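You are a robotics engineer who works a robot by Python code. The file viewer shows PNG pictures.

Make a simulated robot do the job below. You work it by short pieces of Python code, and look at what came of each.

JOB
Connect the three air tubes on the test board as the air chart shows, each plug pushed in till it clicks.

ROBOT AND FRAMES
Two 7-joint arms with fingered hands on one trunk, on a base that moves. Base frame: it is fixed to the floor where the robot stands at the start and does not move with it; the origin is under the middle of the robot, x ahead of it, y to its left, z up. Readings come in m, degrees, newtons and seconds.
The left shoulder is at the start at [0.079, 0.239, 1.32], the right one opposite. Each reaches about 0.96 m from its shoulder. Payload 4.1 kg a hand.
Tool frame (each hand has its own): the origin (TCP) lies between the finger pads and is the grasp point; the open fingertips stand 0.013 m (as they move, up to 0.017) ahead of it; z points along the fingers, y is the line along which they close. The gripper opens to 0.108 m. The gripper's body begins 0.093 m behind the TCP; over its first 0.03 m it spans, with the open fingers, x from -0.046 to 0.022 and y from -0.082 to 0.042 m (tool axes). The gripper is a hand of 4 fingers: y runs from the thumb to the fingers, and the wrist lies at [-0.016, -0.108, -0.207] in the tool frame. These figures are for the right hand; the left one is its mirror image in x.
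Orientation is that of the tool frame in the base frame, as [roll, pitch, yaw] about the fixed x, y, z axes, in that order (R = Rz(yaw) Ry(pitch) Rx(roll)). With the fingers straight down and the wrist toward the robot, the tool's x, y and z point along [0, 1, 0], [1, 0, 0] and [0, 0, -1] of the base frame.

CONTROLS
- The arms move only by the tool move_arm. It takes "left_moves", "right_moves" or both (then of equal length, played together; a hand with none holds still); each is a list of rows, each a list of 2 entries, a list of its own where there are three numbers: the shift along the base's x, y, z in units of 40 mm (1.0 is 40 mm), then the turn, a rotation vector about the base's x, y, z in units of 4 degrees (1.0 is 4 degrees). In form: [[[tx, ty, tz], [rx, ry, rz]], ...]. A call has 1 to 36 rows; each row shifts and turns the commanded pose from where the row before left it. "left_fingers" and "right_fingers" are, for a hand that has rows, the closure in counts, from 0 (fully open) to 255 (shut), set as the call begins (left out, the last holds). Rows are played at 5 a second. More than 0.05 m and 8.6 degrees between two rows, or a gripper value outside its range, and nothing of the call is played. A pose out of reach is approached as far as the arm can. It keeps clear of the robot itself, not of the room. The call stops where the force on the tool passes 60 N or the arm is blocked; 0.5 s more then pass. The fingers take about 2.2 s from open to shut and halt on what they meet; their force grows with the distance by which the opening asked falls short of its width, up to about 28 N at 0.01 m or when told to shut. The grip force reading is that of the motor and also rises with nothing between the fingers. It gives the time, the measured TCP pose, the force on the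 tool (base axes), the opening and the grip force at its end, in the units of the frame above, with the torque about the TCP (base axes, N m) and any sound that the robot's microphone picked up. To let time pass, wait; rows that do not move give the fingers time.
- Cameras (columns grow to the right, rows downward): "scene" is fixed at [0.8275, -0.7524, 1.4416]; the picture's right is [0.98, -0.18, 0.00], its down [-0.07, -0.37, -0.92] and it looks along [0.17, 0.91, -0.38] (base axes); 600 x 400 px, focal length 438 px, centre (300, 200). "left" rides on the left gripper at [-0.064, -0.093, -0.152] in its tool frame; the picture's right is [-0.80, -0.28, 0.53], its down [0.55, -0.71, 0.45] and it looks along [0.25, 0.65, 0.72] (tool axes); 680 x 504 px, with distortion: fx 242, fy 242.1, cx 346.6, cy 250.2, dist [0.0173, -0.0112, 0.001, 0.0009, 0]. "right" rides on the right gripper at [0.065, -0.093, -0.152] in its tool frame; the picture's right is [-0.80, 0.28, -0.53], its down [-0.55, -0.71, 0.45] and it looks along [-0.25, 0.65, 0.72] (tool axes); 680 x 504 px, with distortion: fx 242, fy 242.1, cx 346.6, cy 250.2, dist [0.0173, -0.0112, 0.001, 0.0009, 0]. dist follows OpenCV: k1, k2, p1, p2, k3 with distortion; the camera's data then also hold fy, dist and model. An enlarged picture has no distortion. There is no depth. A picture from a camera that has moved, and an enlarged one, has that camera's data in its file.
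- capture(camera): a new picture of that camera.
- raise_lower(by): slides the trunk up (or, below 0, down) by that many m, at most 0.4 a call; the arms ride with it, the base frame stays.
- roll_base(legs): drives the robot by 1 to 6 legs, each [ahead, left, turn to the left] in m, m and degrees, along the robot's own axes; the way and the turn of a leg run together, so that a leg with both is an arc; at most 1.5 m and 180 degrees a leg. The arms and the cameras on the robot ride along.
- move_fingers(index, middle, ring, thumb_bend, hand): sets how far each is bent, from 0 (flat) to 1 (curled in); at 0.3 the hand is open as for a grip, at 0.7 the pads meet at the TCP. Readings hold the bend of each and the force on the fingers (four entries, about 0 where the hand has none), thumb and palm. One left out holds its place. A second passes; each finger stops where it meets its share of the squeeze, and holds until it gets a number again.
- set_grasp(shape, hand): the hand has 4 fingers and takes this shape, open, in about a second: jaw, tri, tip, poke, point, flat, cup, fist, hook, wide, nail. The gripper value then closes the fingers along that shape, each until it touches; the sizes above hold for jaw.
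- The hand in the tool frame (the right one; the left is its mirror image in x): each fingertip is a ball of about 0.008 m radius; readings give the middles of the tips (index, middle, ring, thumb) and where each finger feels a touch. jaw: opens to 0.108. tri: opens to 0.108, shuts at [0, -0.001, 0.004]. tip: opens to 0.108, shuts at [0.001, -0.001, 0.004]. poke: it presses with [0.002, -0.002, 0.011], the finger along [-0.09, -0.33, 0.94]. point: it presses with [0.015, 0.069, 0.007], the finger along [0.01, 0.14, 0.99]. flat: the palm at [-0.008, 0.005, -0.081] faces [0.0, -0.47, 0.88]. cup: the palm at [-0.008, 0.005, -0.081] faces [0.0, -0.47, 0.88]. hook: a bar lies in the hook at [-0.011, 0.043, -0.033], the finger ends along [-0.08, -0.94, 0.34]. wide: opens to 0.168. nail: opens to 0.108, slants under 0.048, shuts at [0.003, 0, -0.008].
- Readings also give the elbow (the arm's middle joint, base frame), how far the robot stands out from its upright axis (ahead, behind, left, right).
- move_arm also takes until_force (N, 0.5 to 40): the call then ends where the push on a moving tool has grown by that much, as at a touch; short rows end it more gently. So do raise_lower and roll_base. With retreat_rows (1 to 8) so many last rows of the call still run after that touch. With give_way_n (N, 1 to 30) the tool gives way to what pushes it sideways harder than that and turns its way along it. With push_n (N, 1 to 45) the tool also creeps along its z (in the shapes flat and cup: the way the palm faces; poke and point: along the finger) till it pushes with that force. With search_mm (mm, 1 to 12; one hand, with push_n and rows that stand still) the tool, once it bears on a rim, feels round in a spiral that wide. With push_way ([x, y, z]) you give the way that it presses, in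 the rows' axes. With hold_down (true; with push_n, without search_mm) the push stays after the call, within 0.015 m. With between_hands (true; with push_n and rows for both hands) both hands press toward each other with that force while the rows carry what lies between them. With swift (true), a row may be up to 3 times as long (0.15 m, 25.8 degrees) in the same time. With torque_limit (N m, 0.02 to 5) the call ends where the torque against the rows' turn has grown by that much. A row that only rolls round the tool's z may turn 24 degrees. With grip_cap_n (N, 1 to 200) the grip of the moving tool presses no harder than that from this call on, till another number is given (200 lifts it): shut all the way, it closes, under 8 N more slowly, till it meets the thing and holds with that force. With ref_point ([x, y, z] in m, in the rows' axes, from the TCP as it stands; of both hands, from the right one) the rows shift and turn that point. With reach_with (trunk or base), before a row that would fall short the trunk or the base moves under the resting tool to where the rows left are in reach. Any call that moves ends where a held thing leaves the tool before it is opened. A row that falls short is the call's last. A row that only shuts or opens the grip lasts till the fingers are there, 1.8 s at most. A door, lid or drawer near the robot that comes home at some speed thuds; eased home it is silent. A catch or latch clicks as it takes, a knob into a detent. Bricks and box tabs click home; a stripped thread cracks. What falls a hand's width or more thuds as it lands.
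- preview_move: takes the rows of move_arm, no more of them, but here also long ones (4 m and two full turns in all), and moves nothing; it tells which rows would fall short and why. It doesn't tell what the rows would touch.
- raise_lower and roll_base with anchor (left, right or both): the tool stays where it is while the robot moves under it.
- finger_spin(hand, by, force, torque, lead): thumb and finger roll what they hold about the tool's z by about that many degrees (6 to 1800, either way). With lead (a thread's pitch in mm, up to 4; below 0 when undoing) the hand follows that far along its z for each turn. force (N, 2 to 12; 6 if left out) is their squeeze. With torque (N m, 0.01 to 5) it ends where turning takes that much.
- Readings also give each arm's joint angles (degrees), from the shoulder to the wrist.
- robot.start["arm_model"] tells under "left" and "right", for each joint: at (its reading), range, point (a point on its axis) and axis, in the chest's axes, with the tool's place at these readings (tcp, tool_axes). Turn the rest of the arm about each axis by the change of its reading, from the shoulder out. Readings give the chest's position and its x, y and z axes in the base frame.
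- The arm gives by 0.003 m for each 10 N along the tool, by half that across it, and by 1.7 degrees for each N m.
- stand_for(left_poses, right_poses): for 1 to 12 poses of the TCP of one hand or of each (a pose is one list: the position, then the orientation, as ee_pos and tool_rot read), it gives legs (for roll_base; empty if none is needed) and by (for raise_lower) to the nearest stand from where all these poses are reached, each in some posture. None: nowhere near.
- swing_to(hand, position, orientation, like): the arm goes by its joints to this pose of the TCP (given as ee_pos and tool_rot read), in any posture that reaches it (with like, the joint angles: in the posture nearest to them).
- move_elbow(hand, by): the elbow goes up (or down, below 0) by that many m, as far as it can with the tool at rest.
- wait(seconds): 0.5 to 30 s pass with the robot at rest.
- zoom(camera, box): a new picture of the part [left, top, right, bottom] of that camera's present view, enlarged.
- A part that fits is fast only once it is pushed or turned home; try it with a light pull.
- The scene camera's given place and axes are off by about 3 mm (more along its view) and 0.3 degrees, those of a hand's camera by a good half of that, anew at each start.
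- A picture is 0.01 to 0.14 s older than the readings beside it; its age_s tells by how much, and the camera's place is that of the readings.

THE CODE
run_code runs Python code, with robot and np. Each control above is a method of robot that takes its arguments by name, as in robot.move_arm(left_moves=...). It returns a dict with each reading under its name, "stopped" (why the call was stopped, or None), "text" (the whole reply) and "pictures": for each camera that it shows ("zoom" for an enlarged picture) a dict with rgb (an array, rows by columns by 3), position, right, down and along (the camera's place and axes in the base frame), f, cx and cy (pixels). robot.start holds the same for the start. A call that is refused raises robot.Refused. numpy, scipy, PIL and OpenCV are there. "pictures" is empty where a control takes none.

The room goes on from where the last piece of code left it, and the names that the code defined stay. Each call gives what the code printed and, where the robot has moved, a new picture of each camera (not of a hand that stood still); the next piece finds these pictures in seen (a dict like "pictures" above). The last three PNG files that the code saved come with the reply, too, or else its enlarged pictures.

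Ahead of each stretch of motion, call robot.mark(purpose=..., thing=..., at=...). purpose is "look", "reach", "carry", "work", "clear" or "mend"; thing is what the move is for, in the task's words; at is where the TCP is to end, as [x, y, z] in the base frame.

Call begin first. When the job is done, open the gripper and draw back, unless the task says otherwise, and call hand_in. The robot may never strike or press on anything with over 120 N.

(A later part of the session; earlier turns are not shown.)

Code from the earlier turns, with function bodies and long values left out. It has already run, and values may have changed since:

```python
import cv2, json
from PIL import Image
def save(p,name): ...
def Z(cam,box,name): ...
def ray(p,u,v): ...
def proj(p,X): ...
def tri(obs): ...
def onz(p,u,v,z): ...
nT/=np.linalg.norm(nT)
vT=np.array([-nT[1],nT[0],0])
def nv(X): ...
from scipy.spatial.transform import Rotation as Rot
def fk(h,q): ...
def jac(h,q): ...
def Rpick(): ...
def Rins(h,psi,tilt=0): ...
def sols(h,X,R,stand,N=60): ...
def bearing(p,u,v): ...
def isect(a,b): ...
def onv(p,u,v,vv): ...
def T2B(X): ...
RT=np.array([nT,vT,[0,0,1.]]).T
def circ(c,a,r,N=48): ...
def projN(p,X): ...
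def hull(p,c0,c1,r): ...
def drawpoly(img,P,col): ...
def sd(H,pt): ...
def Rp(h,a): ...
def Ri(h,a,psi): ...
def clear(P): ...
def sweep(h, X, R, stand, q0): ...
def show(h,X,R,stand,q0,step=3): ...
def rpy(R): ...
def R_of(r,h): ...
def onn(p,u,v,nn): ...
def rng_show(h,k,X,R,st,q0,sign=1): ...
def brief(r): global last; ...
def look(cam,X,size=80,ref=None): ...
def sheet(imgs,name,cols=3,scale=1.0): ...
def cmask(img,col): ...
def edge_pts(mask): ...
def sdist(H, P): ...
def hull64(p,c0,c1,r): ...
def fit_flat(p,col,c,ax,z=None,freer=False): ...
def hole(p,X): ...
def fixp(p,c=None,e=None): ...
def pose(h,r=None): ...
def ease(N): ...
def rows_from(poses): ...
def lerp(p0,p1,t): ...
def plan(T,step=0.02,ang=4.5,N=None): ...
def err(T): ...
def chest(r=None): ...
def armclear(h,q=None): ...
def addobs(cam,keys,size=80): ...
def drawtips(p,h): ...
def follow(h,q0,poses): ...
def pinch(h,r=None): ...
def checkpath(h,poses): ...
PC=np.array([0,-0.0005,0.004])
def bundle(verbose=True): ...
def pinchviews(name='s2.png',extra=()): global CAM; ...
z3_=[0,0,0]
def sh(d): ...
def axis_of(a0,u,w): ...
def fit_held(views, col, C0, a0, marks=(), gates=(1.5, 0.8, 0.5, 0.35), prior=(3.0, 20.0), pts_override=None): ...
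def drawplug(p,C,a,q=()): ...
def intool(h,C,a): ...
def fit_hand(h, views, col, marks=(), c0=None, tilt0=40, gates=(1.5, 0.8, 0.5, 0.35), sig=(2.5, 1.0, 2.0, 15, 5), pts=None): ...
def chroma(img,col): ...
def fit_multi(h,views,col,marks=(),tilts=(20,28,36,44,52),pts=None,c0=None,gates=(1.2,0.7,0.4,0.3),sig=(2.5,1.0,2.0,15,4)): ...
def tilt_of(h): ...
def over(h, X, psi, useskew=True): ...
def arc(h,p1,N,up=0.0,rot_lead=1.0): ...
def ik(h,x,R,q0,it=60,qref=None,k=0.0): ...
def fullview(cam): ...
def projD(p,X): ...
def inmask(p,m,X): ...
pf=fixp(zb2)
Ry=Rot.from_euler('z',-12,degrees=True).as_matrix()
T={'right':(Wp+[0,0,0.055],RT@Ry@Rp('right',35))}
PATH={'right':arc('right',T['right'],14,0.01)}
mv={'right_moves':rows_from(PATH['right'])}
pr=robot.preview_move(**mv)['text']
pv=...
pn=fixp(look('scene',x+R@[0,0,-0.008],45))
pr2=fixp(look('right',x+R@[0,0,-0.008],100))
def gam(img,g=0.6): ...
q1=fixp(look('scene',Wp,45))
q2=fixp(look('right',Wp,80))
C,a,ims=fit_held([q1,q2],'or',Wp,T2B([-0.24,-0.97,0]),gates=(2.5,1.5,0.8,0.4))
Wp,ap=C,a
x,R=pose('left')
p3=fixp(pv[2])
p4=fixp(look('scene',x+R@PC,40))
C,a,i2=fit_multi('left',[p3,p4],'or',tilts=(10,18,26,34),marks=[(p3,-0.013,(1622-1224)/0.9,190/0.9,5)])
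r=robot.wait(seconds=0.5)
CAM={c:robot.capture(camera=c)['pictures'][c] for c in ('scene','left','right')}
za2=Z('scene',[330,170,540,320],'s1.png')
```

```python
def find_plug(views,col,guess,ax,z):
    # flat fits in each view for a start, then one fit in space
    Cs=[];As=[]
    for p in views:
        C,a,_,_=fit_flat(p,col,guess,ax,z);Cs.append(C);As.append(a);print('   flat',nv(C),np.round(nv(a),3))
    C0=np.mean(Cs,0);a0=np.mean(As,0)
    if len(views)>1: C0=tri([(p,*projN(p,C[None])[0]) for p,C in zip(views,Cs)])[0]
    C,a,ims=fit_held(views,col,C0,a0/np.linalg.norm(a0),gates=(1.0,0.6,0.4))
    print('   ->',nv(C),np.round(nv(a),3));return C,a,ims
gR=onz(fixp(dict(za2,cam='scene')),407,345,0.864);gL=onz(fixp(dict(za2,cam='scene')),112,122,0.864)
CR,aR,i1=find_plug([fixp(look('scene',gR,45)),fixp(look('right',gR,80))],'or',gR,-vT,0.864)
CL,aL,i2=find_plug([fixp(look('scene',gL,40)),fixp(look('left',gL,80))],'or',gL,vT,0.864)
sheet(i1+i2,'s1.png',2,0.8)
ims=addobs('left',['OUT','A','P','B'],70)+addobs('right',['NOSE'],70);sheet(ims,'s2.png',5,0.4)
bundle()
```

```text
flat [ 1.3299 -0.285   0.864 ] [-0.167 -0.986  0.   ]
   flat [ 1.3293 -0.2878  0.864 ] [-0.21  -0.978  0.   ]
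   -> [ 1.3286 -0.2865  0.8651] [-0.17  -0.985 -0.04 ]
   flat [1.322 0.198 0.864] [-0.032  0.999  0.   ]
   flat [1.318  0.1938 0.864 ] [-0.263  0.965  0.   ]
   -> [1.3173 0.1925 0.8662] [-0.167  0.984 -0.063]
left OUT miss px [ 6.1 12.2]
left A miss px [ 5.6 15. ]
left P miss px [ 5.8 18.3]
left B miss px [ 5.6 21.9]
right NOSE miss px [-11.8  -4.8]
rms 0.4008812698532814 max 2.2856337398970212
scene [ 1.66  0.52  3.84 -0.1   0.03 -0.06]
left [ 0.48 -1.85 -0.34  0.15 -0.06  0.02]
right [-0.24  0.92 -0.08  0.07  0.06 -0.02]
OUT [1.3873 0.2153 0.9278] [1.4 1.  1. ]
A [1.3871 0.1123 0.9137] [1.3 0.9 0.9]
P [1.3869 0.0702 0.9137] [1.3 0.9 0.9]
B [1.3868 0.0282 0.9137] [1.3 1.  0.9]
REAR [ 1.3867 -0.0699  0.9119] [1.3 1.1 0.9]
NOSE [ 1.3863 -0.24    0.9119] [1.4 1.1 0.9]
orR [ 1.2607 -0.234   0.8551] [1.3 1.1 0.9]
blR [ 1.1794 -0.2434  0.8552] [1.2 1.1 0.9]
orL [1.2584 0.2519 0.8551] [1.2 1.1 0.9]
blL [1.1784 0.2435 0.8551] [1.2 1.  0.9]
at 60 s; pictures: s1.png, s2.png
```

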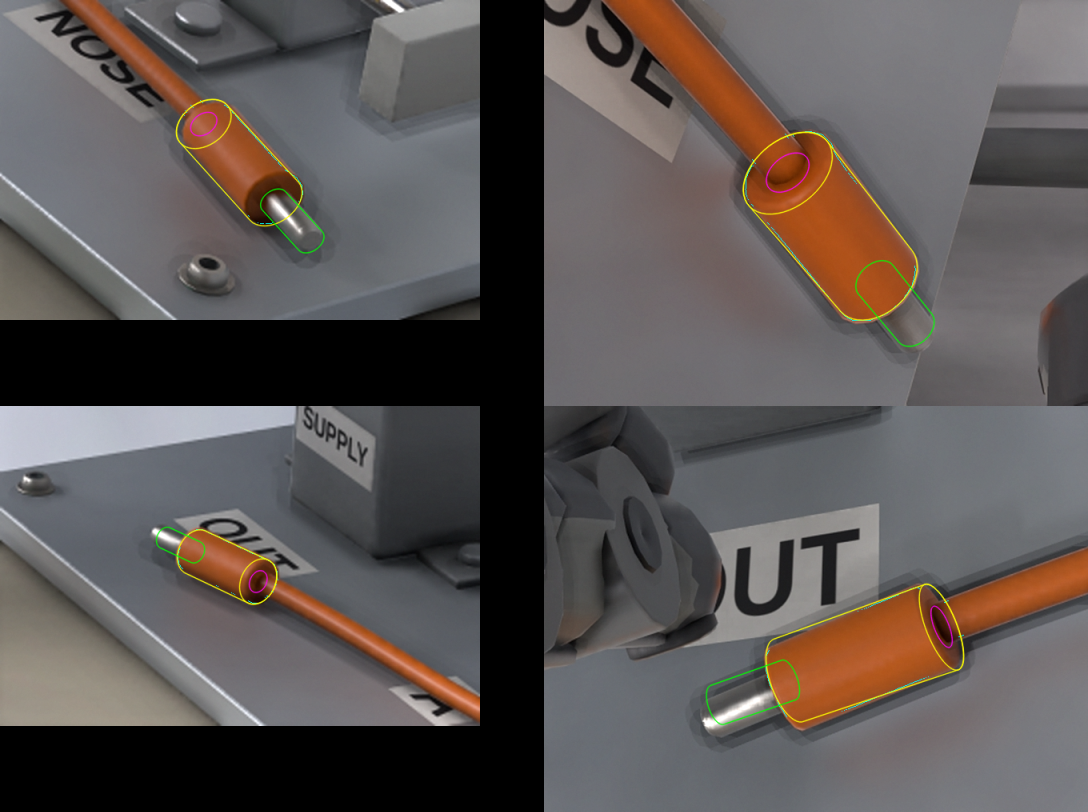

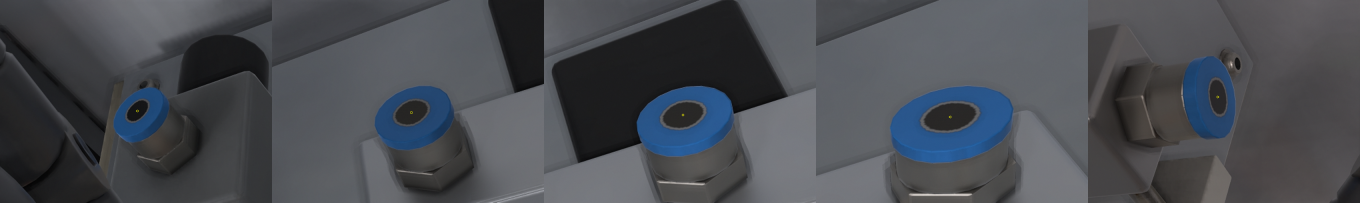

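```python
x,R=pose('right')
def ontool(p,u,v,xx):
    o,d=ray(p,u,v);o=R.T@(o-x);d=R.T@d;return (o+d*(xx-o[0])/d[0])*1000
ph=fixp(look('scene',x+R@[0,0.005,-0.03],85))
img=gam(ph['rgb']);Image.fromarray(cv2.resize(img,None,fx=1.5,fy=1.5)).save('s1.png')
print('thumb DIP',ontool(pn,135/1.4,207/1.4,-0.008),'index DIP',ontool(pn,707/1.4,163/1.4,-0.006))
print('thumb nail',ontool(pn,328/1.4,345/1.4,0),ontool(pn,235/1.4,350/1.4,0),'thumb ball tip',ontool(pn,335/1.4,270/1.4,0))
print('index nail',ontool(pn,558/1.4,337/1.4,0.001),ontool(pn,632/1.4,300/1.4,0.001),'index ball tip',ontool(pn,503/1.4,260/1.4,0.001))
pq=fixp(look('scene',T2B([1.375,-0.28,0.87]),60));pq2=fixp(look('scene',T2B([1.375,0.2,0.88]),50))
sheet([gam(pq['rgb']),gam(pq2['rgb'])],'s2.png',2)
```

```text
thumb DIP [ -8.     -37.3014 -18.4128] index DIP [ -6.      36.1396 -17.1656]
thumb nail [  0.     -12.0421  -0.6413] [  0.     -23.7164  -1.1284] thumb ball tip [-0.     -9.5146 -9.1337]
index nail [ 1.     17.4981  1.0711] [ 1.     27.6801 -2.3289] index ball tip [ 1.     12.341  -8.3966]
at 63 s; pictures: s1.png, s2.png
```

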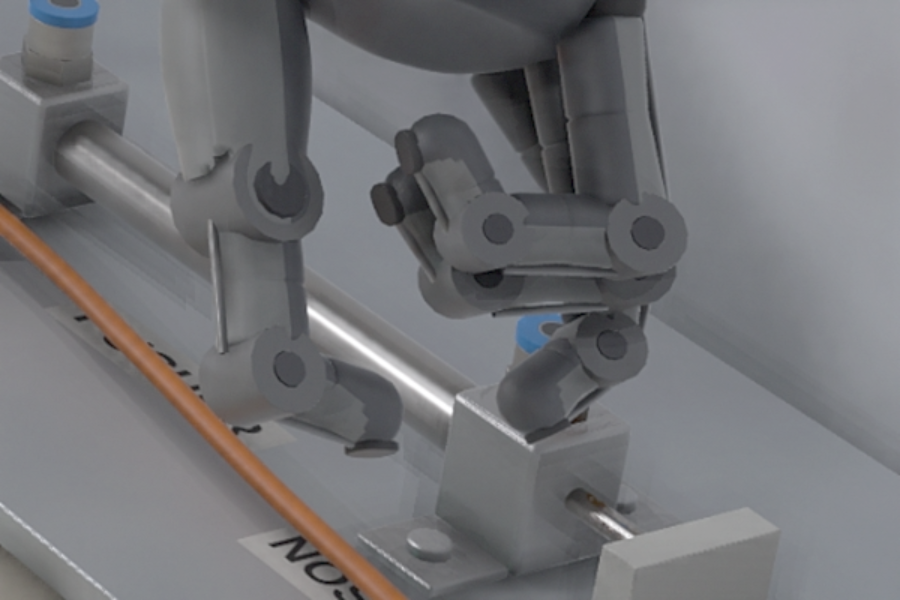

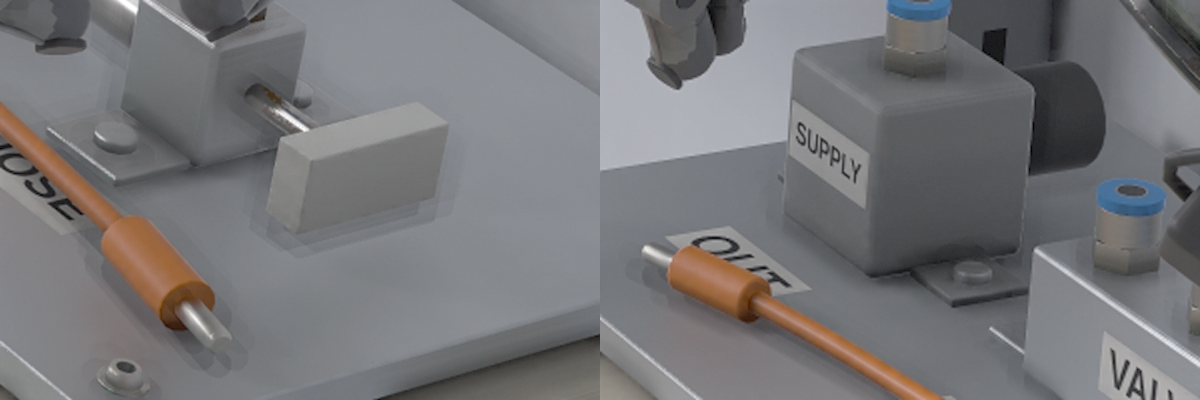

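```python
for (u,v) in ((280,135),(308,160),(446,122),(418,102)): print(nv(onz(pq,u,v,0.881)),nv(onz(pq,u,v,0.884)))
for (u,v) in ((185,215),(270,276),(420,252)): print('supply',nv(onz(pq2,u,v,0.859)))
CL,aL,i2=find_plug([fixp(look('scene',gL,40)),fixp(look('left',gL,80))],'or',gL,vT,0.865)
def Rgrab(h,ax,a):
    # tool attitude for a plug whose stem points along ax (base frame): tilt a toward the stem, closing line level
    s=1 if h=='right' else -1
    ax=np.array(ax,float);ax/=np.linalg.norm(ax)
    y=np.cross(ax,[0,0,1.]);y/=np.linalg.norm(y)
    if y@nT<0:y=-y
    dn=np.cross(ax,y)
    if dn[2]>0:dn=-dn
    t=np.radians(a);z=np.cos(t)*dn+np.sin(t)*ax
    return np.array([np.cross(y,z),y,z]).T
assert np.allclose(Rgrab('left',vT,35),RT@Rp('left',35)) and np.allclose(Rgrab('right',-vT,35),RT@Rp('right',35))
axL=T2B([-0.21,0.978,0]);R=Rgrab('left',axL,35);PN=np.array([0,0,-0.0087])
CL[2]=0.865
robot.mark(purpose='mend',thing='orange tube, left plug',at=[float(v) for v in CL-R@PN])
r=robot.set_grasp(shape='nail',hand='left')
last=r
T={'left':(CL+[0,0,0.03]-0.002*nT-R@PN,R)}
PATH={'left':arc('left',T['left'],14,0.012)}
qs=checkpath('left',PATH['left'])
for x_,R_ in PATH['left'][::2]: print(nv(x_))
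mv={'left_moves':rows_from(PATH['left'])}
pr=robot.preview_move(**mv)['text'];print(pr[:300])
```

```text
[ 1.3737 -0.2733  0.881 ] [ 1.3699 -0.2767  0.884 ]
[ 1.3722 -0.2834  0.881 ] [ 1.3684 -0.2867  0.884 ]
[ 1.4126 -0.2831  0.881 ] [ 1.4086 -0.2864  0.884 ]
[ 1.4129 -0.2745  0.881 ] [ 1.4089 -0.2778  0.884 ]
supply [1.3646 0.2379 0.859 ]
supply [1.3653 0.1946 0.859 ]
supply [1.4109 0.1933 0.859 ]
   flat [1.322 0.195 0.865] [0.077 0.997 0.   ]
   flat [1.3185 0.1927 0.865 ] [-0.262  0.965  0.   ]
   -> [1.3183 0.1924 0.8656] [-0.177  0.981 -0.074]
left end q [ 44.   9. -46.  63. -11. -93.  46.] min clear (0.048, 'rpost')
[1.3039 0.1869 0.9463]
[1.3048 0.1878 0.9445]
[1.3065 0.1893 0.9408]
[1.3085 0.1911 0.9341]
[1.3106 0.1931 0.9231]
[1.3126 0.1949 0.9091]
[1.3143 0.1964 0.8961]
[1.3152 0.1973 0.8879]
every row is in reach
left fingertips at the last pose, as now bent (base frame): [[1.305, 0.476, 0.885], [1.256, 0.428, 0.935], [1.25, 0.436, 0.953], [1.196, 0.434, 0.89]]
at 66 s; pictures: scene, left, 158_zoom.png, 159_zoom.png
```

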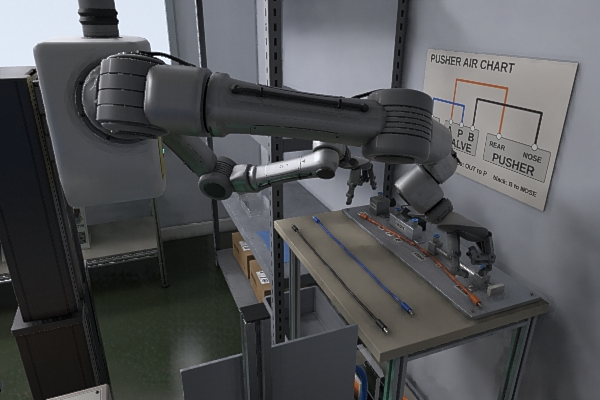

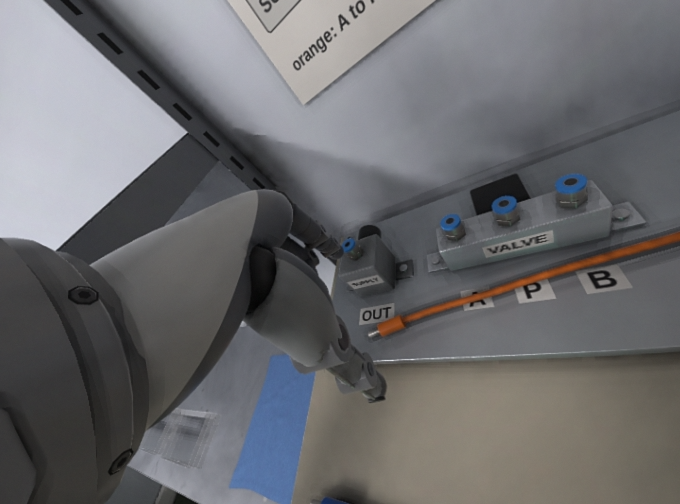

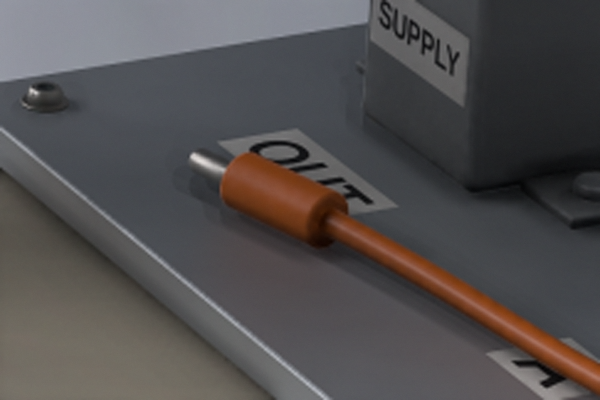

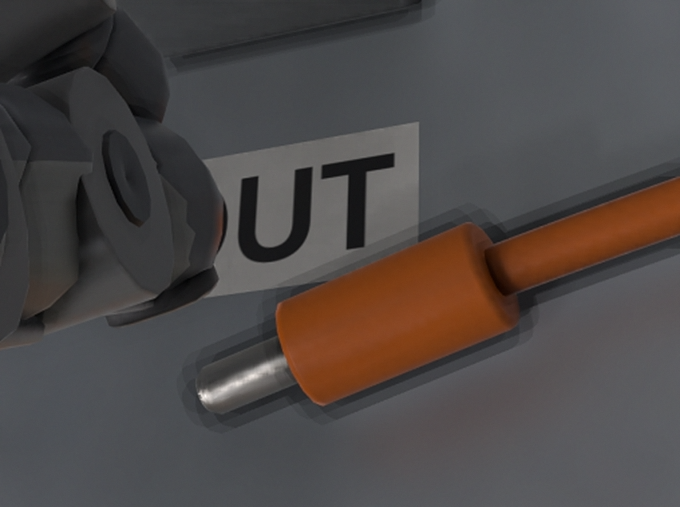

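```python
axL=T2B([-0.235,0.972,0]);R=Rgrab('left',axL,35)
T={'left':(CL+[0,0,0.024]-0.0015*nT-R@PN,R)}
PATH={'left':arc('left',T['left'],14,0.02)}
r=robot.move_arm(left_moves=rows_from(PATH['left']),left_fingers=208);brief(r);err(T)
CAM['left']=robot.capture(camera='left')['pictures']['left']
x,R=pose('left')
v1=fixp(look('scene',CL+[0,0,0.015],50));v2=fixp(look('left',CL,100))
C,a,dim,img=fit_flat(v2,'or',CL,axL,0.865);print(nv(C),nv(a))
print('pinch - plug',nv(x+R@pinch('left')-C)*1000)
sheet([gam(drawtips(look('scene',CL+[0,0,0.015],50),'left')),gam(img)],'s1.png',2)
```

```text
t 69.4 stopped: None | base [0.5742, 0.138, 11.4] chest z 1.3172
  left nv [1.3151 0.1956 0.8828] q [44.1, 8.0, -45.2, 61.3, -12.3, -92.1, 46.8] elb [0.949 0.257 1.056]
     F [-1.1, -4.7, -0.3] T [0.11, -0.02, -0.19] w 0.0185 gf 0.0 ff [5.5, 0.0, 0.1, 0.0, 0.1, 0.1] tips [-0.0021, 0.0166, -0.0079] [-0.0008, -0.0173, -0.0098]
  right nv [ 1.326  -0.2737  0.9171] q [77.7, 38.7, -95.9, 67.1, -135.7, 74.4, -117.8] elb [ 1.041 -0.34   1.291]
     F [0.1, -0.8, 0.0] T [0.01, 0.02, 0.03] w 0.0238 gf 0.0 ff [0.0, 0.0, 0.0, 0.0, 0.1, 0.0] tips [0.0019, 0.0197, -0.0083] [0.0, -0.0205, -0.0087]
  + left_touch : [[0.003, 0.045, -0.0269], None, None, None]
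  + left joints allow a turn about the tool's z of : [100.0, -40.0]
  err left [-0.5 -1.7  0.9] mm [ 0.04 -0.16 -0.35] deg
[1.32   0.1921 0.865 ] [-0.2369  0.9715  0.    ]
pinch - plug [-3.8565 -2.7561 24.2168]
at 69 s; pictures: scene, left, s1.png
```

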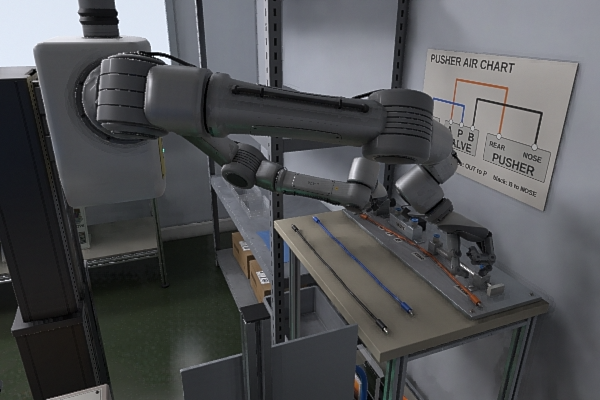

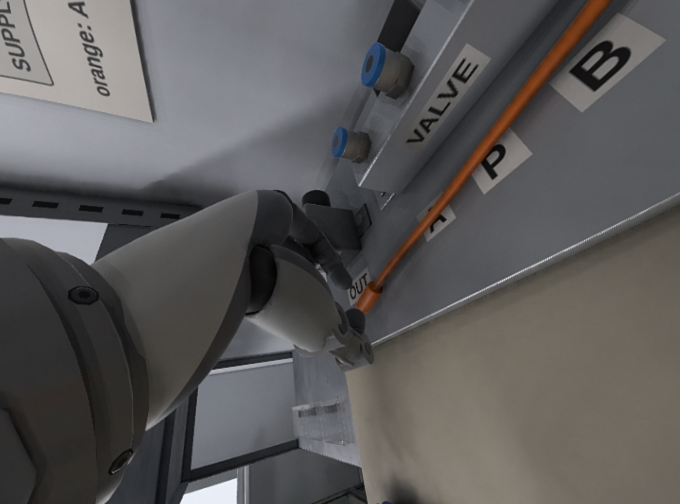

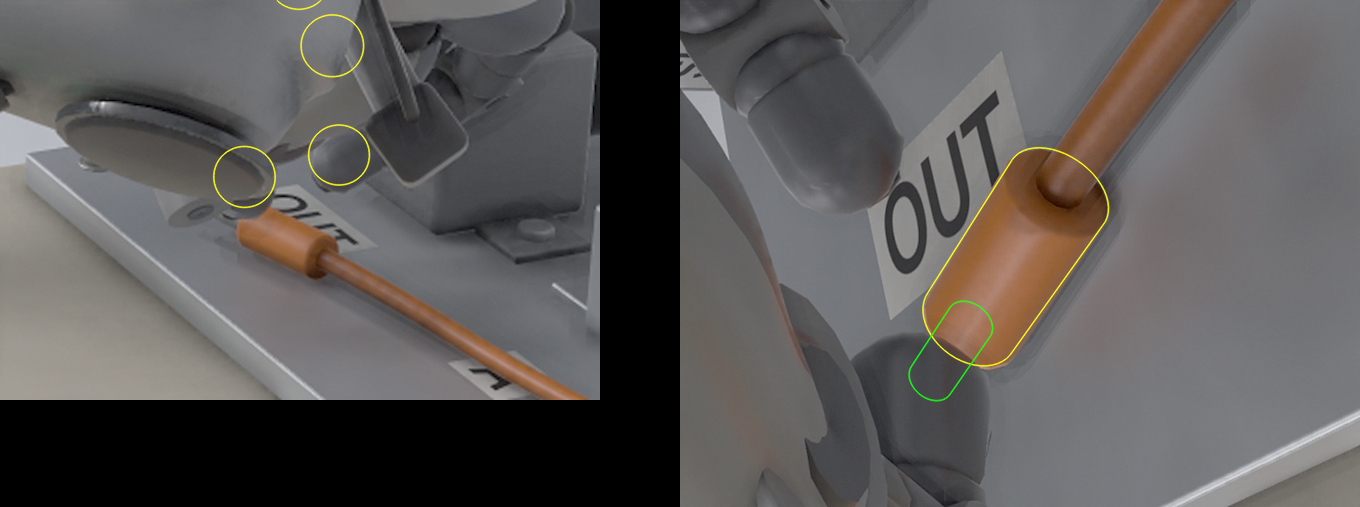

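```python
CL=C.copy();CL[0:2]=(0.6*C+0.4*T2B([1.3183,0.1924,0.865]))[:2]
R=Rgrab('left',T2B([-0.11,0.994,0]),35)
tgt=CL-0.0028*R[:,1]-0.001*axL;tgt[2]=0.859+0.0075
T={'left':(tgt-R@pinch('left'),R)}
def sink(h,T,prof=((0.6,0.1),(1,0.3),(1,0.55),(1,0.72),(1,0.84),(1,0.92),(1,1.0))):
    x0,R0_=pose(h);x1,R1_=T[h];ps=[(x0,R0_)]
    for fxy,fz in prof: ps.append((np.r_[x0[:2]+fxy*(x1-x0)[:2],x0[2]+fz*(x1-x0)[2]],lerp((x0,R0_),(x1,R1_),fxy)[1]))
    return rows_from(ps)
r=robot.move_arm(left_moves=sink('left',T),until_force=3.5);brief(r);err(T)
x,R=pose('left');print('pinch - plug',nv(x+R@pinch('left')-CL)*1000)
def own(h,size=100,c=None):
    CAM[h]=robot.capture(camera=h)['pictures'][h];x,R=pose(h)
    return fixp(look(h,x+R@(np.array([0,0,-0.004]) if c is None else c),size))
v2=own('left');sheet([gam(v2['rgb'])],'s1.png',1)
```

```text
t 71.2 stopped: stopped in row 7 (left hand): the force on the tool changed by as much as was asked; the commanded pose now lies on the row's line, as far along as the tool got | base [0.5742, 0.1381, 11.4] chest z 1.3174
  left nv [1.3172 0.1978 0.8638] q [41.7, 10.0, -46.9, 63.4, -12.5, -86.6, 43.8] elb [0.941 0.272 1.049]
     F [-1.3, -1.5, 1.1] T [0.01, 0.0, -0.06] w 0.0197 gf 0.0 ff [3.3, 0.1, 0.1, 0.1, 0.0, 0.0] tips [-0.0017, 0.0182, -0.0072] [-0.0008, -0.0173, -0.0098]
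  right nv [ 1.3258 -0.273   0.9174] q [77.7, 38.7, -95.9, 67.1, -135.7, 74.4, -117.8] elb [ 1.041 -0.34   1.291]
     F [0.7, 0.4, 0.8] T [-0.01, -0.02, -0.01] w 0.0238 gf 0.1 ff [0.1, 0.1, 0.0, 0.0, 0.0, 0.1] tips [0.0019, 0.0197, -0.0083] [0.0, -0.0205, -0.0087]
  + left_touch : [[0.003, 0.0426, -0.0238], None, None, None]
  + left joints allow a turn about the tool's z of : [100.0, -50.0]
  + stopped in row 7 (left hand) : the force on the tool changed by as much as was asked; the commanded pose now lies on the row's line, as far along as the tool got
  err left [0.8 0.6 3.7] mm [ 0.22 -0.14  0.23] deg
pinch - plug [-0.9762 -0.2933  5.0264]
at 71 s; pictures: scene, left, s1.png
```

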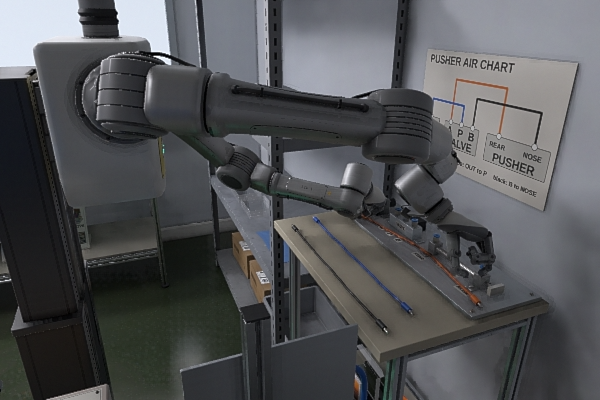

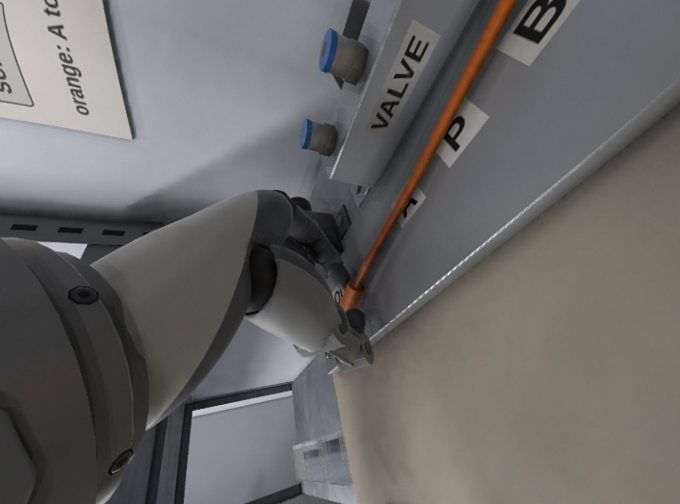

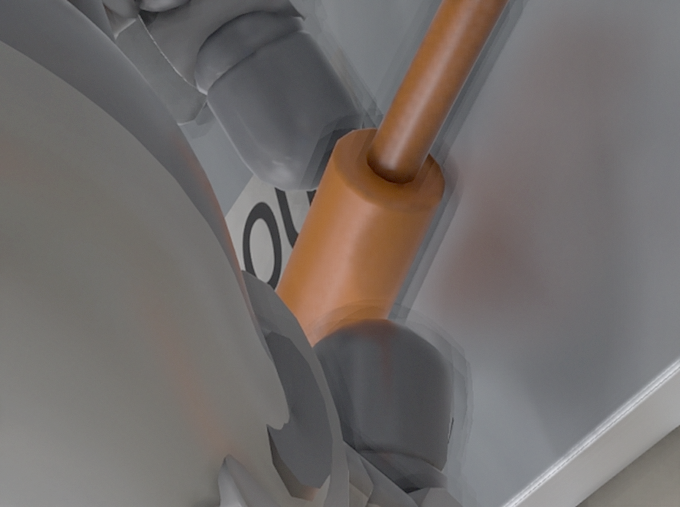

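```python
x,R=pose('left')
r=robot.move_arm(left_moves=[sh(-0.0015*R[:,1]+[0,0,-0.0005]),sh(-0.0005*R[:,1]+[0,0,-0.0008]),sh(z3_),sh(z3_),sh(z3_)],push_n=4,push_way=[0,0,-1]);brief(r)
x,R=pose('left');print('pinch - plug',nv(x+R@pinch('left')-CL)*1000)
```

```text
t 72.5 stopped: None | base [0.5742, 0.1381, 11.4] chest z 1.3175
  left nv [1.3145 0.1992 0.8653] q [41.4, 10.1, -46.8, 63.8, -12.7, -86.7, 43.9] elb [0.937 0.278 1.043]
     F [2.0, 0.1, 4.6] T [-0.03, -0.06, -0.01] w 0.0201 gf 0.0 ff [4.8, 0.0, 0.0, 0.1, 0.0, 0.1] tips [-0.0017, 0.0182, -0.0072] [-0.0008, -0.0173, -0.0098]
  right nv [ 1.3257 -0.2733  0.9176] q [77.7, 38.7, -96.0, 67.1, -135.7, 74.4, -117.8] elb [ 1.041 -0.34   1.291]
     F [0.2, -0.3, -0.3] T [0.01, 0.01, 0.0] w 0.0238 gf 0.2 ff [0.0, 0.0, 0.0, 0.0, 0.0, 0.1] tips [0.0019, 0.0197, -0.0083] [0.0, -0.0205, -0.0087]
  + left_mean force : [1.16, -0.56, 4.88]
  + left_touch : [[-0.0051, 0.0159, 0.0015], None, None, None]
  + right_mean force : [-0.2, 0.27, 0.18]
  + left joints allow a turn about the tool's z of : [100.0, -50.0]
pinch - plug [-3.757  1.078  6.527]
at 73 s; pictures: scene
```

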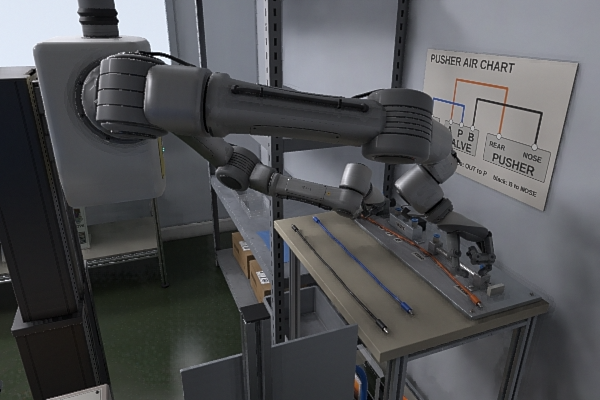

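```python
x,R=pose('left');axh=np.cross([0,0,1.],R[:,1]);axh/=np.linalg.norm(axh)
w=-axh*np.radians(2.5)
print('thumb goes',np.cross(w,-R[:,1]))
row=[[0,0,0],[float(v) for v in np.degrees(w)/4]]
r=robot.move_arm(left_moves=[row,row,sh(z3_),sh(z3_)],ref_point=[float(v) for v in R@np.array([-0.005,0.016,0.0015])],push_n=4,push_way=[0,0,-1]);brief(r)
r=robot.move_arm(left_moves=[sh(z3_)]*6,left_fingers=255,grip_cap_n=6,push_n=3,push_way=[0,0,-1]);brief(r)
x,R=pose('left');print('pinch - plug',nv(x+R@pinch('left')-CL)*1000)
v2=own('left');sheet([gam(v2['rgb'])],'s1.png',1)
```

```text
thumb goes [ 0.0002  0.0001 -0.0436]
t 73.8 stopped: None | base [0.5742, 0.1381, 11.4] chest z 1.3177
  left nv [1.3147 0.199  0.8634] q [39.7, 10.8, -48.1, 65.5, -16.8, -85.4, 47.5] elb [0.932 0.285 1.038]
     F [-0.8, 0.6, 5.4] T [-0.04, 0.05, -0.01] w 0.0203 gf 0.1 ff [0.0, 0.0, 0.1, 0.1, 5.7, 0.1] tips [-0.0017, 0.0182, -0.0072] [-0.0008, -0.0173, -0.0098]
  right nv [ 1.3255 -0.273   0.9177] q [77.7, 38.7, -95.9, 67.0, -135.7, 74.4, -117.9] elb [ 1.041 -0.34   1.291]
     F [0.8, -0.6, 0.4] T [-0.03, 0.03, 0.02] w 0.0238 gf 0.2 ff [0.0, 0.0, 0.1, 0.0, 0.1, 0.0] tips [0.0019, 0.0197, -0.0083] [0.0, -0.0205, -0.0087]
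  + left_mean force : [-0.41, 0.14, 5.76]
  + left_touch : [None, None, None, [-0.0065, -0.0135, 0.0001]]
  + right_mean force : [0.06, 0.26, -0.28]
  + left joints allow a turn about the tool's z of : [110.0, -50.0]
t 76.0 stopped: None | base [0.5742, 0.1381, 11.4] chest z 1.3176
  left nv [1.3139 0.1999 0.8637] q [39.5, 10.8, -48.0, 65.9, -16.8, -85.6, 47.5] elb [0.93  0.285 1.039]
     F [-1.3, 0.0, 3.4] T [-0.01, 0.01, -0.02] w 0.0098 gf 6.4 ff [4.5, 0.0, 0.0, 0.0, 6.4, 0.1] tips [-0.0024, 0.0107, -0.0083] [-0.0006, -0.0129, -0.01]
  right nv [ 1.3257 -0.273   0.9177] q [77.7, 38.8, -95.9, 67.1, -135.7, 74.4, -117.8] elb [ 1.041 -0.34   1.291]
     F [0.5, 0.0, -0.2] T [0.03, -0.01, 0.03] w 0.0238 gf 0.0 ff [0.1, 0.0, 0.0, 0.1, 0.1, 0.0] tips [0.0019, 0.0197, -0.0083] [0.0, -0.0205, -0.0087]
  + left_mean force : [-0.74, -0.18, 2.84]
  + left_touch : [[-0.0041, 0.0059, -0.0072], None, None, [-0.0015, -0.0083, -0.0028]]
  + right_mean force : [0.03, -0.14, 0.07]
  + left joints allow a turn about the tool's z of : [110.0, -50.0]
pinch - plug [-6.3581  1.0275  5.233 ]
at 76 s; pictures: scene, left, s1.png
```

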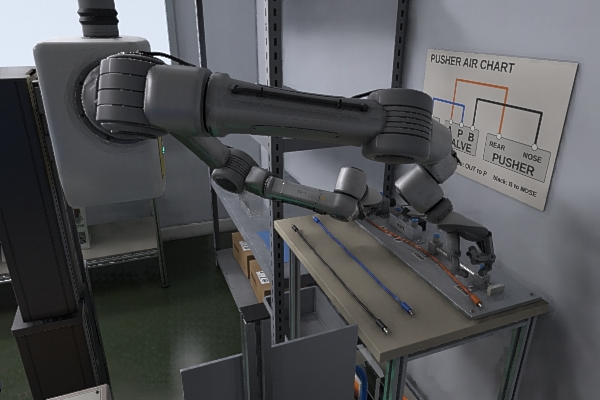

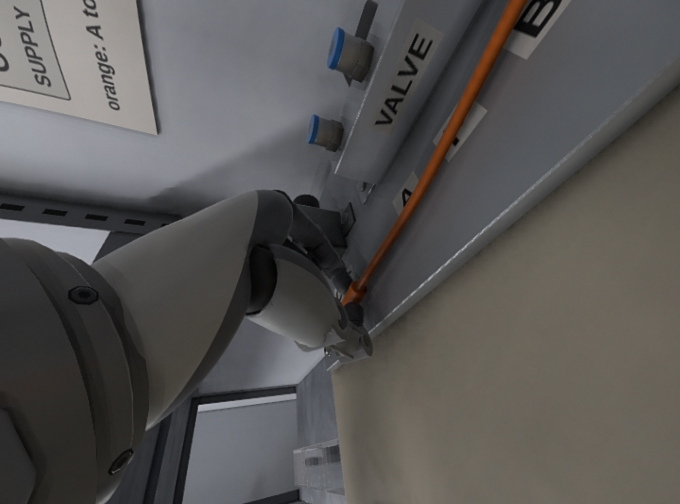

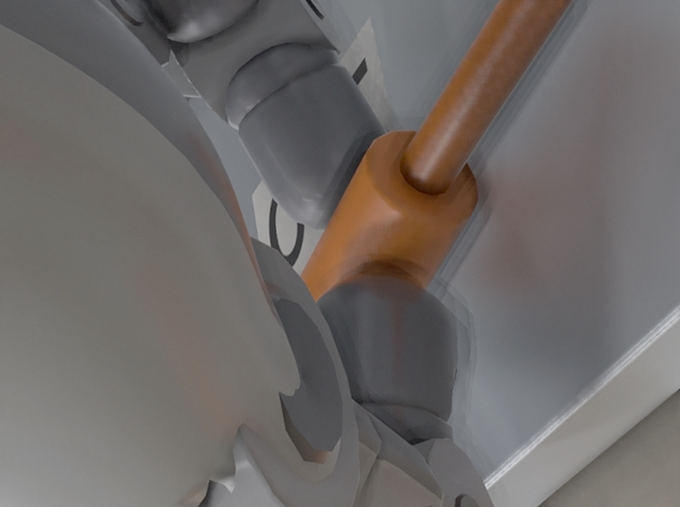

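```python
r=robot.move_arm(left_moves=[sh([0,0,0.003]),sh([0,0,0.005]),sh([0,0,0.004]),sh(z3_)]);brief(r)
v_a=own('left')
r=robot.move_arm(left_moves=[sh(z3_)]*6,left_fingers=255,grip_cap_n=200);brief(r)
v_b=own('left');sheet([gam(v_a['rgb']),gam(v_b['rgb'])],'s1.png',2)
```

```text
t 77.0 stopped: None | base [0.5742, 0.1381, 11.4] chest z 1.3179
  left nv [1.314  0.1983 0.8764] q [39.8, 11.1, -47.4, 67.6, -16.7, -87.0, 46.3] elb [0.933 0.285 1.038]
     F [0.5, -0.5, 0.3] T [-0.03, 0.0, -0.01] w 0.0095 gf 3.2 ff [1.9, 0.0, 0.1, 0.0, 1.9, 0.1] tips [-0.003, 0.0124, -0.007] [-0.0006, -0.0129, -0.01]
  right nv [ 1.326  -0.2731  0.9177] q [77.7, 38.8, -96.0, 67.2, -135.7, 74.5, -117.8] elb [ 1.041 -0.34   1.29 ]
     F [1.0, 0.7, 0.8] T [-0.02, 0.01, -0.01] w 0.0238 gf 0.1 ff [0.1, 0.1, 0.0, 0.0, 0.1, 0.1] tips [0.0019, 0.0197, -0.0083] [0.0, -0.0205, -0.0087]
  + left_touch : [[-0.0042, 0.0055, -0.0058], None, None, [0.0, -0.0069, -0.0041]]
  + left joints allow a turn about the tool's z of : [110.0, -50.0]
t 78.7 stopped: None | base [0.5742, 0.1381, 11.4] chest z 1.3179
  left nv [1.3139 0.1983 0.8762] q [39.8, 11.1, -47.4, 67.6, -16.7, -87.0, 46.3] elb [0.932 0.285 1.041]
     F [0.8, 0.7, -0.2] T [0.02, 0.03, 0.0] w 0.0059 gf 12.9 ff [10.3, 0.0, 0.0, 0.1, 10.5, 0.0] tips [-0.003, 0.0109, -0.0065] [-0.0011, -0.012, -0.0086]
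  right nv [ 1.3259 -0.2729  0.9176] q [77.7, 38.8, -96.0, 67.2, -135.7, 74.5, -117.8] elb [ 1.039 -0.34   1.288]
     F [-0.1, -1.1, 0.6] T [0.02, -0.01, -0.02] w 0.0238 gf 0.1 ff [0.0, 0.1, 0.1, 0.1, 0.1, 0.0] tips [0.0019, 0.0197, -0.0083] [0.0, -0.0205, -0.0087]
  + left_mean force : [0.01, 0.05, -0.47]
  + left_touch : [[-0.0019, 0.0063, -0.005], None, None, [0.0013, -0.006, -0.0023]]
  + right_mean force : [-0.1, -0.08, 0.09]
  + left joints allow a turn about the tool's z of : [110.0, -50.0]
at 79 s; pictures: scene, left, s1.png
```

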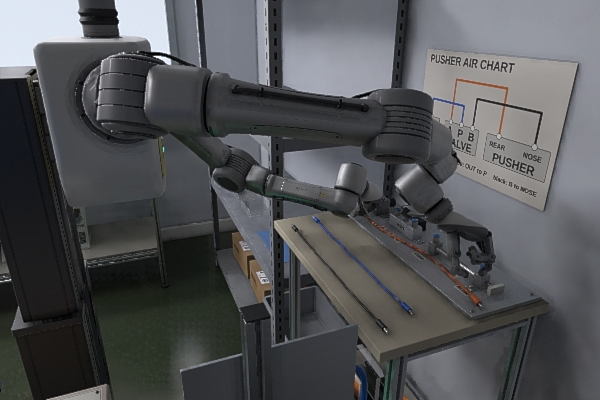

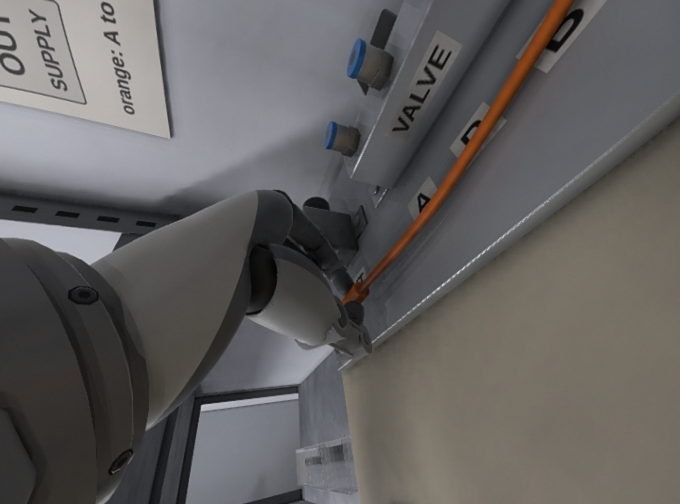

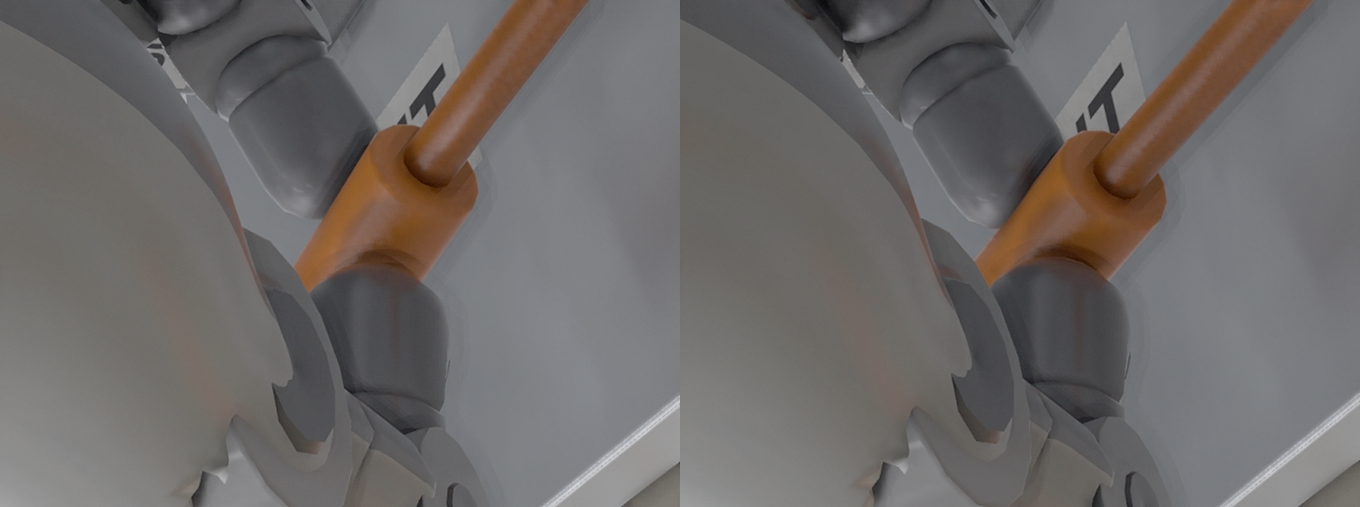

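```python
C,a,i2=fit_multi('left',[v_b],'or',tilts=(10,18,26,34),marks=[(v_b,-0.013,441,174,4)],c0=[-2,-0.5,-4],sig=(2.5,1.0,2.0,15,8));print(nv(C),nv(a))
CAM['right']=robot.capture(camera='right')['pictures']['right']
CR,aR,i1=find_plug([fixp(look('scene',CR,45)),fixp(look('right',CR,80))],'or',CR,aR,0.865)
sheet(i2+i1,'s1.png',3,0.9)
```

```text
left plug in tool: centre [-5.  -0.4 -3.7] axis [ 0.901 -0.079  0.427] tilt 25.4 skew -4.5
[1.3142 0.192  0.8763] [-0.2037  0.9664  0.1567]
   flat [ 1.3288 -0.2879  0.865 ] [-0.173 -0.985  0.   ]
   flat [ 1.3297 -0.2884  0.865 ] [-0.205 -0.979  0.   ]
   -> [ 1.3294 -0.2879  0.8656] [-0.18  -0.981 -0.067]
at 79 s; pictures: s1.png
```

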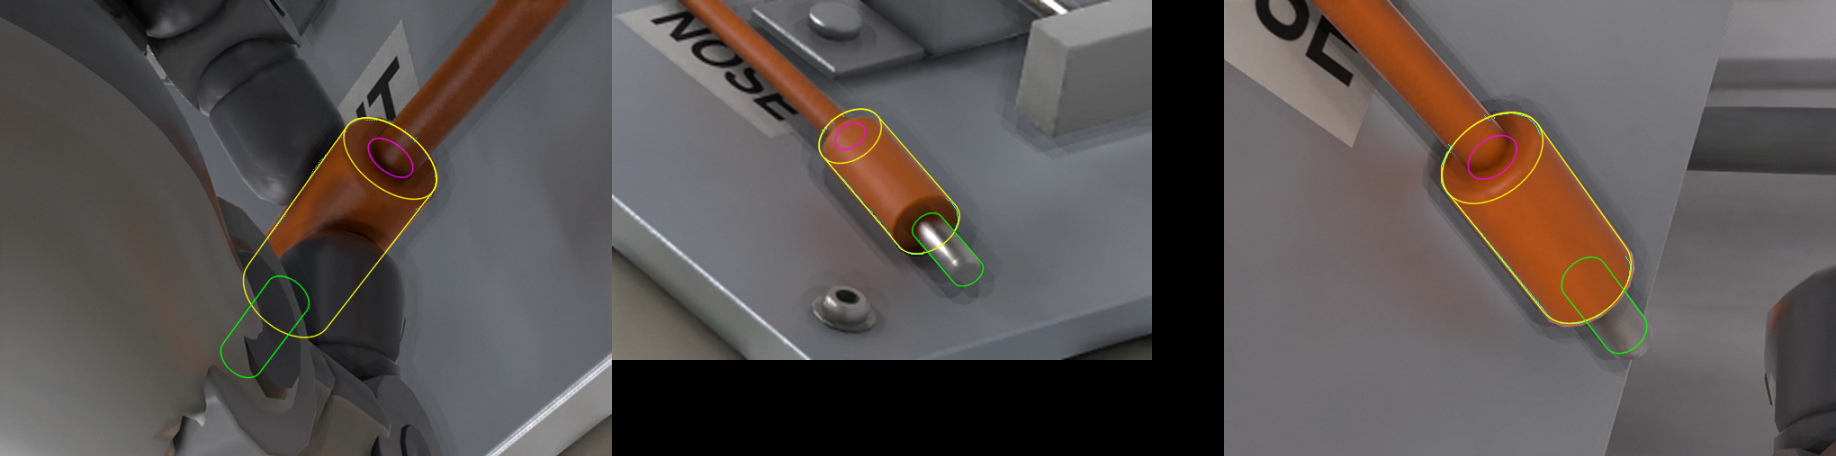

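```python
def rolled(R,deg):
    axh=np.cross([0,0,1.],R[:,1]);axh/=np.linalg.norm(axh)
    return Rot.from_rotvec(-axh*np.radians(deg)).as_matrix()@R
axR=T2B([-0.19,-0.982,0]);R=rolled(Rgrab('right',axR,38),3);yh=np.r_[R[:2,1],0];yh/=np.linalg.norm(yh)
PNr=np.array([0.001,0,-0.0085]);CR[2]=0.865
robot.mark(purpose='mend',thing='orange tube, right plug',at=[float(v) for v in CR-R@PNr])
p0=pose('right');pa=(CR+[0,0,0.022]-0.004*yh+0.001*axR-R@PNr,R)
ps=[lerp(p0,pa,t) for t in (0,0.15,0.4,0.7,1)]
ps=[(np.r_[lerp(p0,pa,min(1,t*1.4))[0][:2],x_[2]],R_) for t,(x_,R_) in zip((0,0.15,0.4,0.7,1),ps)]
for dz,dy in ((0.015,-0.004),(0.010,-0.0045),(0.008,-0.007),(0.0065,-0.009),(0.0045,-0.009),(0.003,-0.009)):
    ps.append((CR+[0,0,dz]+dy*yh+0.001*axR-R@PNr,R))
r=robot.move_arm(right_moves=rows_from(ps),right_fingers=209,until_force=4);brief(r)
x,R=pose('right');print('pinch - plug',nv(x+R@pinch('right')-CR)*1000)
v1=fixp(look('scene',CR+[0,0,0.01]+0.01*nT,55));v2=own('right');sheet([gam(v1['rgb']),gam(v2['rgb'])],'s1.png',2)
```

```text
t 81.4 stopped: stopped in row 6 (right hand): the force on the tool changed by as much as was asked; the commanded pose now lies on the row's line, as far along as the tool got | base [0.5742, 0.1381, 11.4] chest z 1.3179
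  left nv [1.3139 0.1981 0.8762] q [39.8, 11.1, -47.4, 67.5, -16.7, -86.9, 46.3] elb [0.932 0.285 1.041]
     F [0.6, 0.5, -1.0] T [-0.01, -0.03, -0.02] w 0.006 gf 12.7 ff [10.9, 0.0, 0.0, 0.1, 11.1, 0.1] tips [-0.003, 0.0109, -0.0065] [-0.0027, -0.0123, -0.0094]
  right nv [ 1.3253 -0.2936  0.8792] q [74.6, 36.6, -99.0, 64.6, -141.6, 72.9, -113.5] elb [ 1.039 -0.333  1.261]
     F [-1.1, -1.4, 1.3] T [0.03, -0.06, -0.02] w 0.0202 gf 0.0 ff [1.5, 0.1, 0.0, 0.0, 0.1, 0.1] tips [0.0015, 0.017, -0.0069] [0.0012, -0.0198, -0.0091]
  + left_touch : [[-0.0031, 0.0058, -0.0053], None, None, [0.0011, -0.0055, -0.0028]]
  + right_touch : [[0.0013, 0.0386, -0.0198], None, None, None]
  + right joints allow a turn about the tool's z of : [60.0, -40.0]
  + stopped in row 6 (right hand) : the force on the tool changed by as much as was asked; the commanded pose now lies on the row's line, as far along as the tool got
pinch - plug [-4.6092  0.4922 19.5806]
at 81 s; pictures: scene, right, s1.png
```

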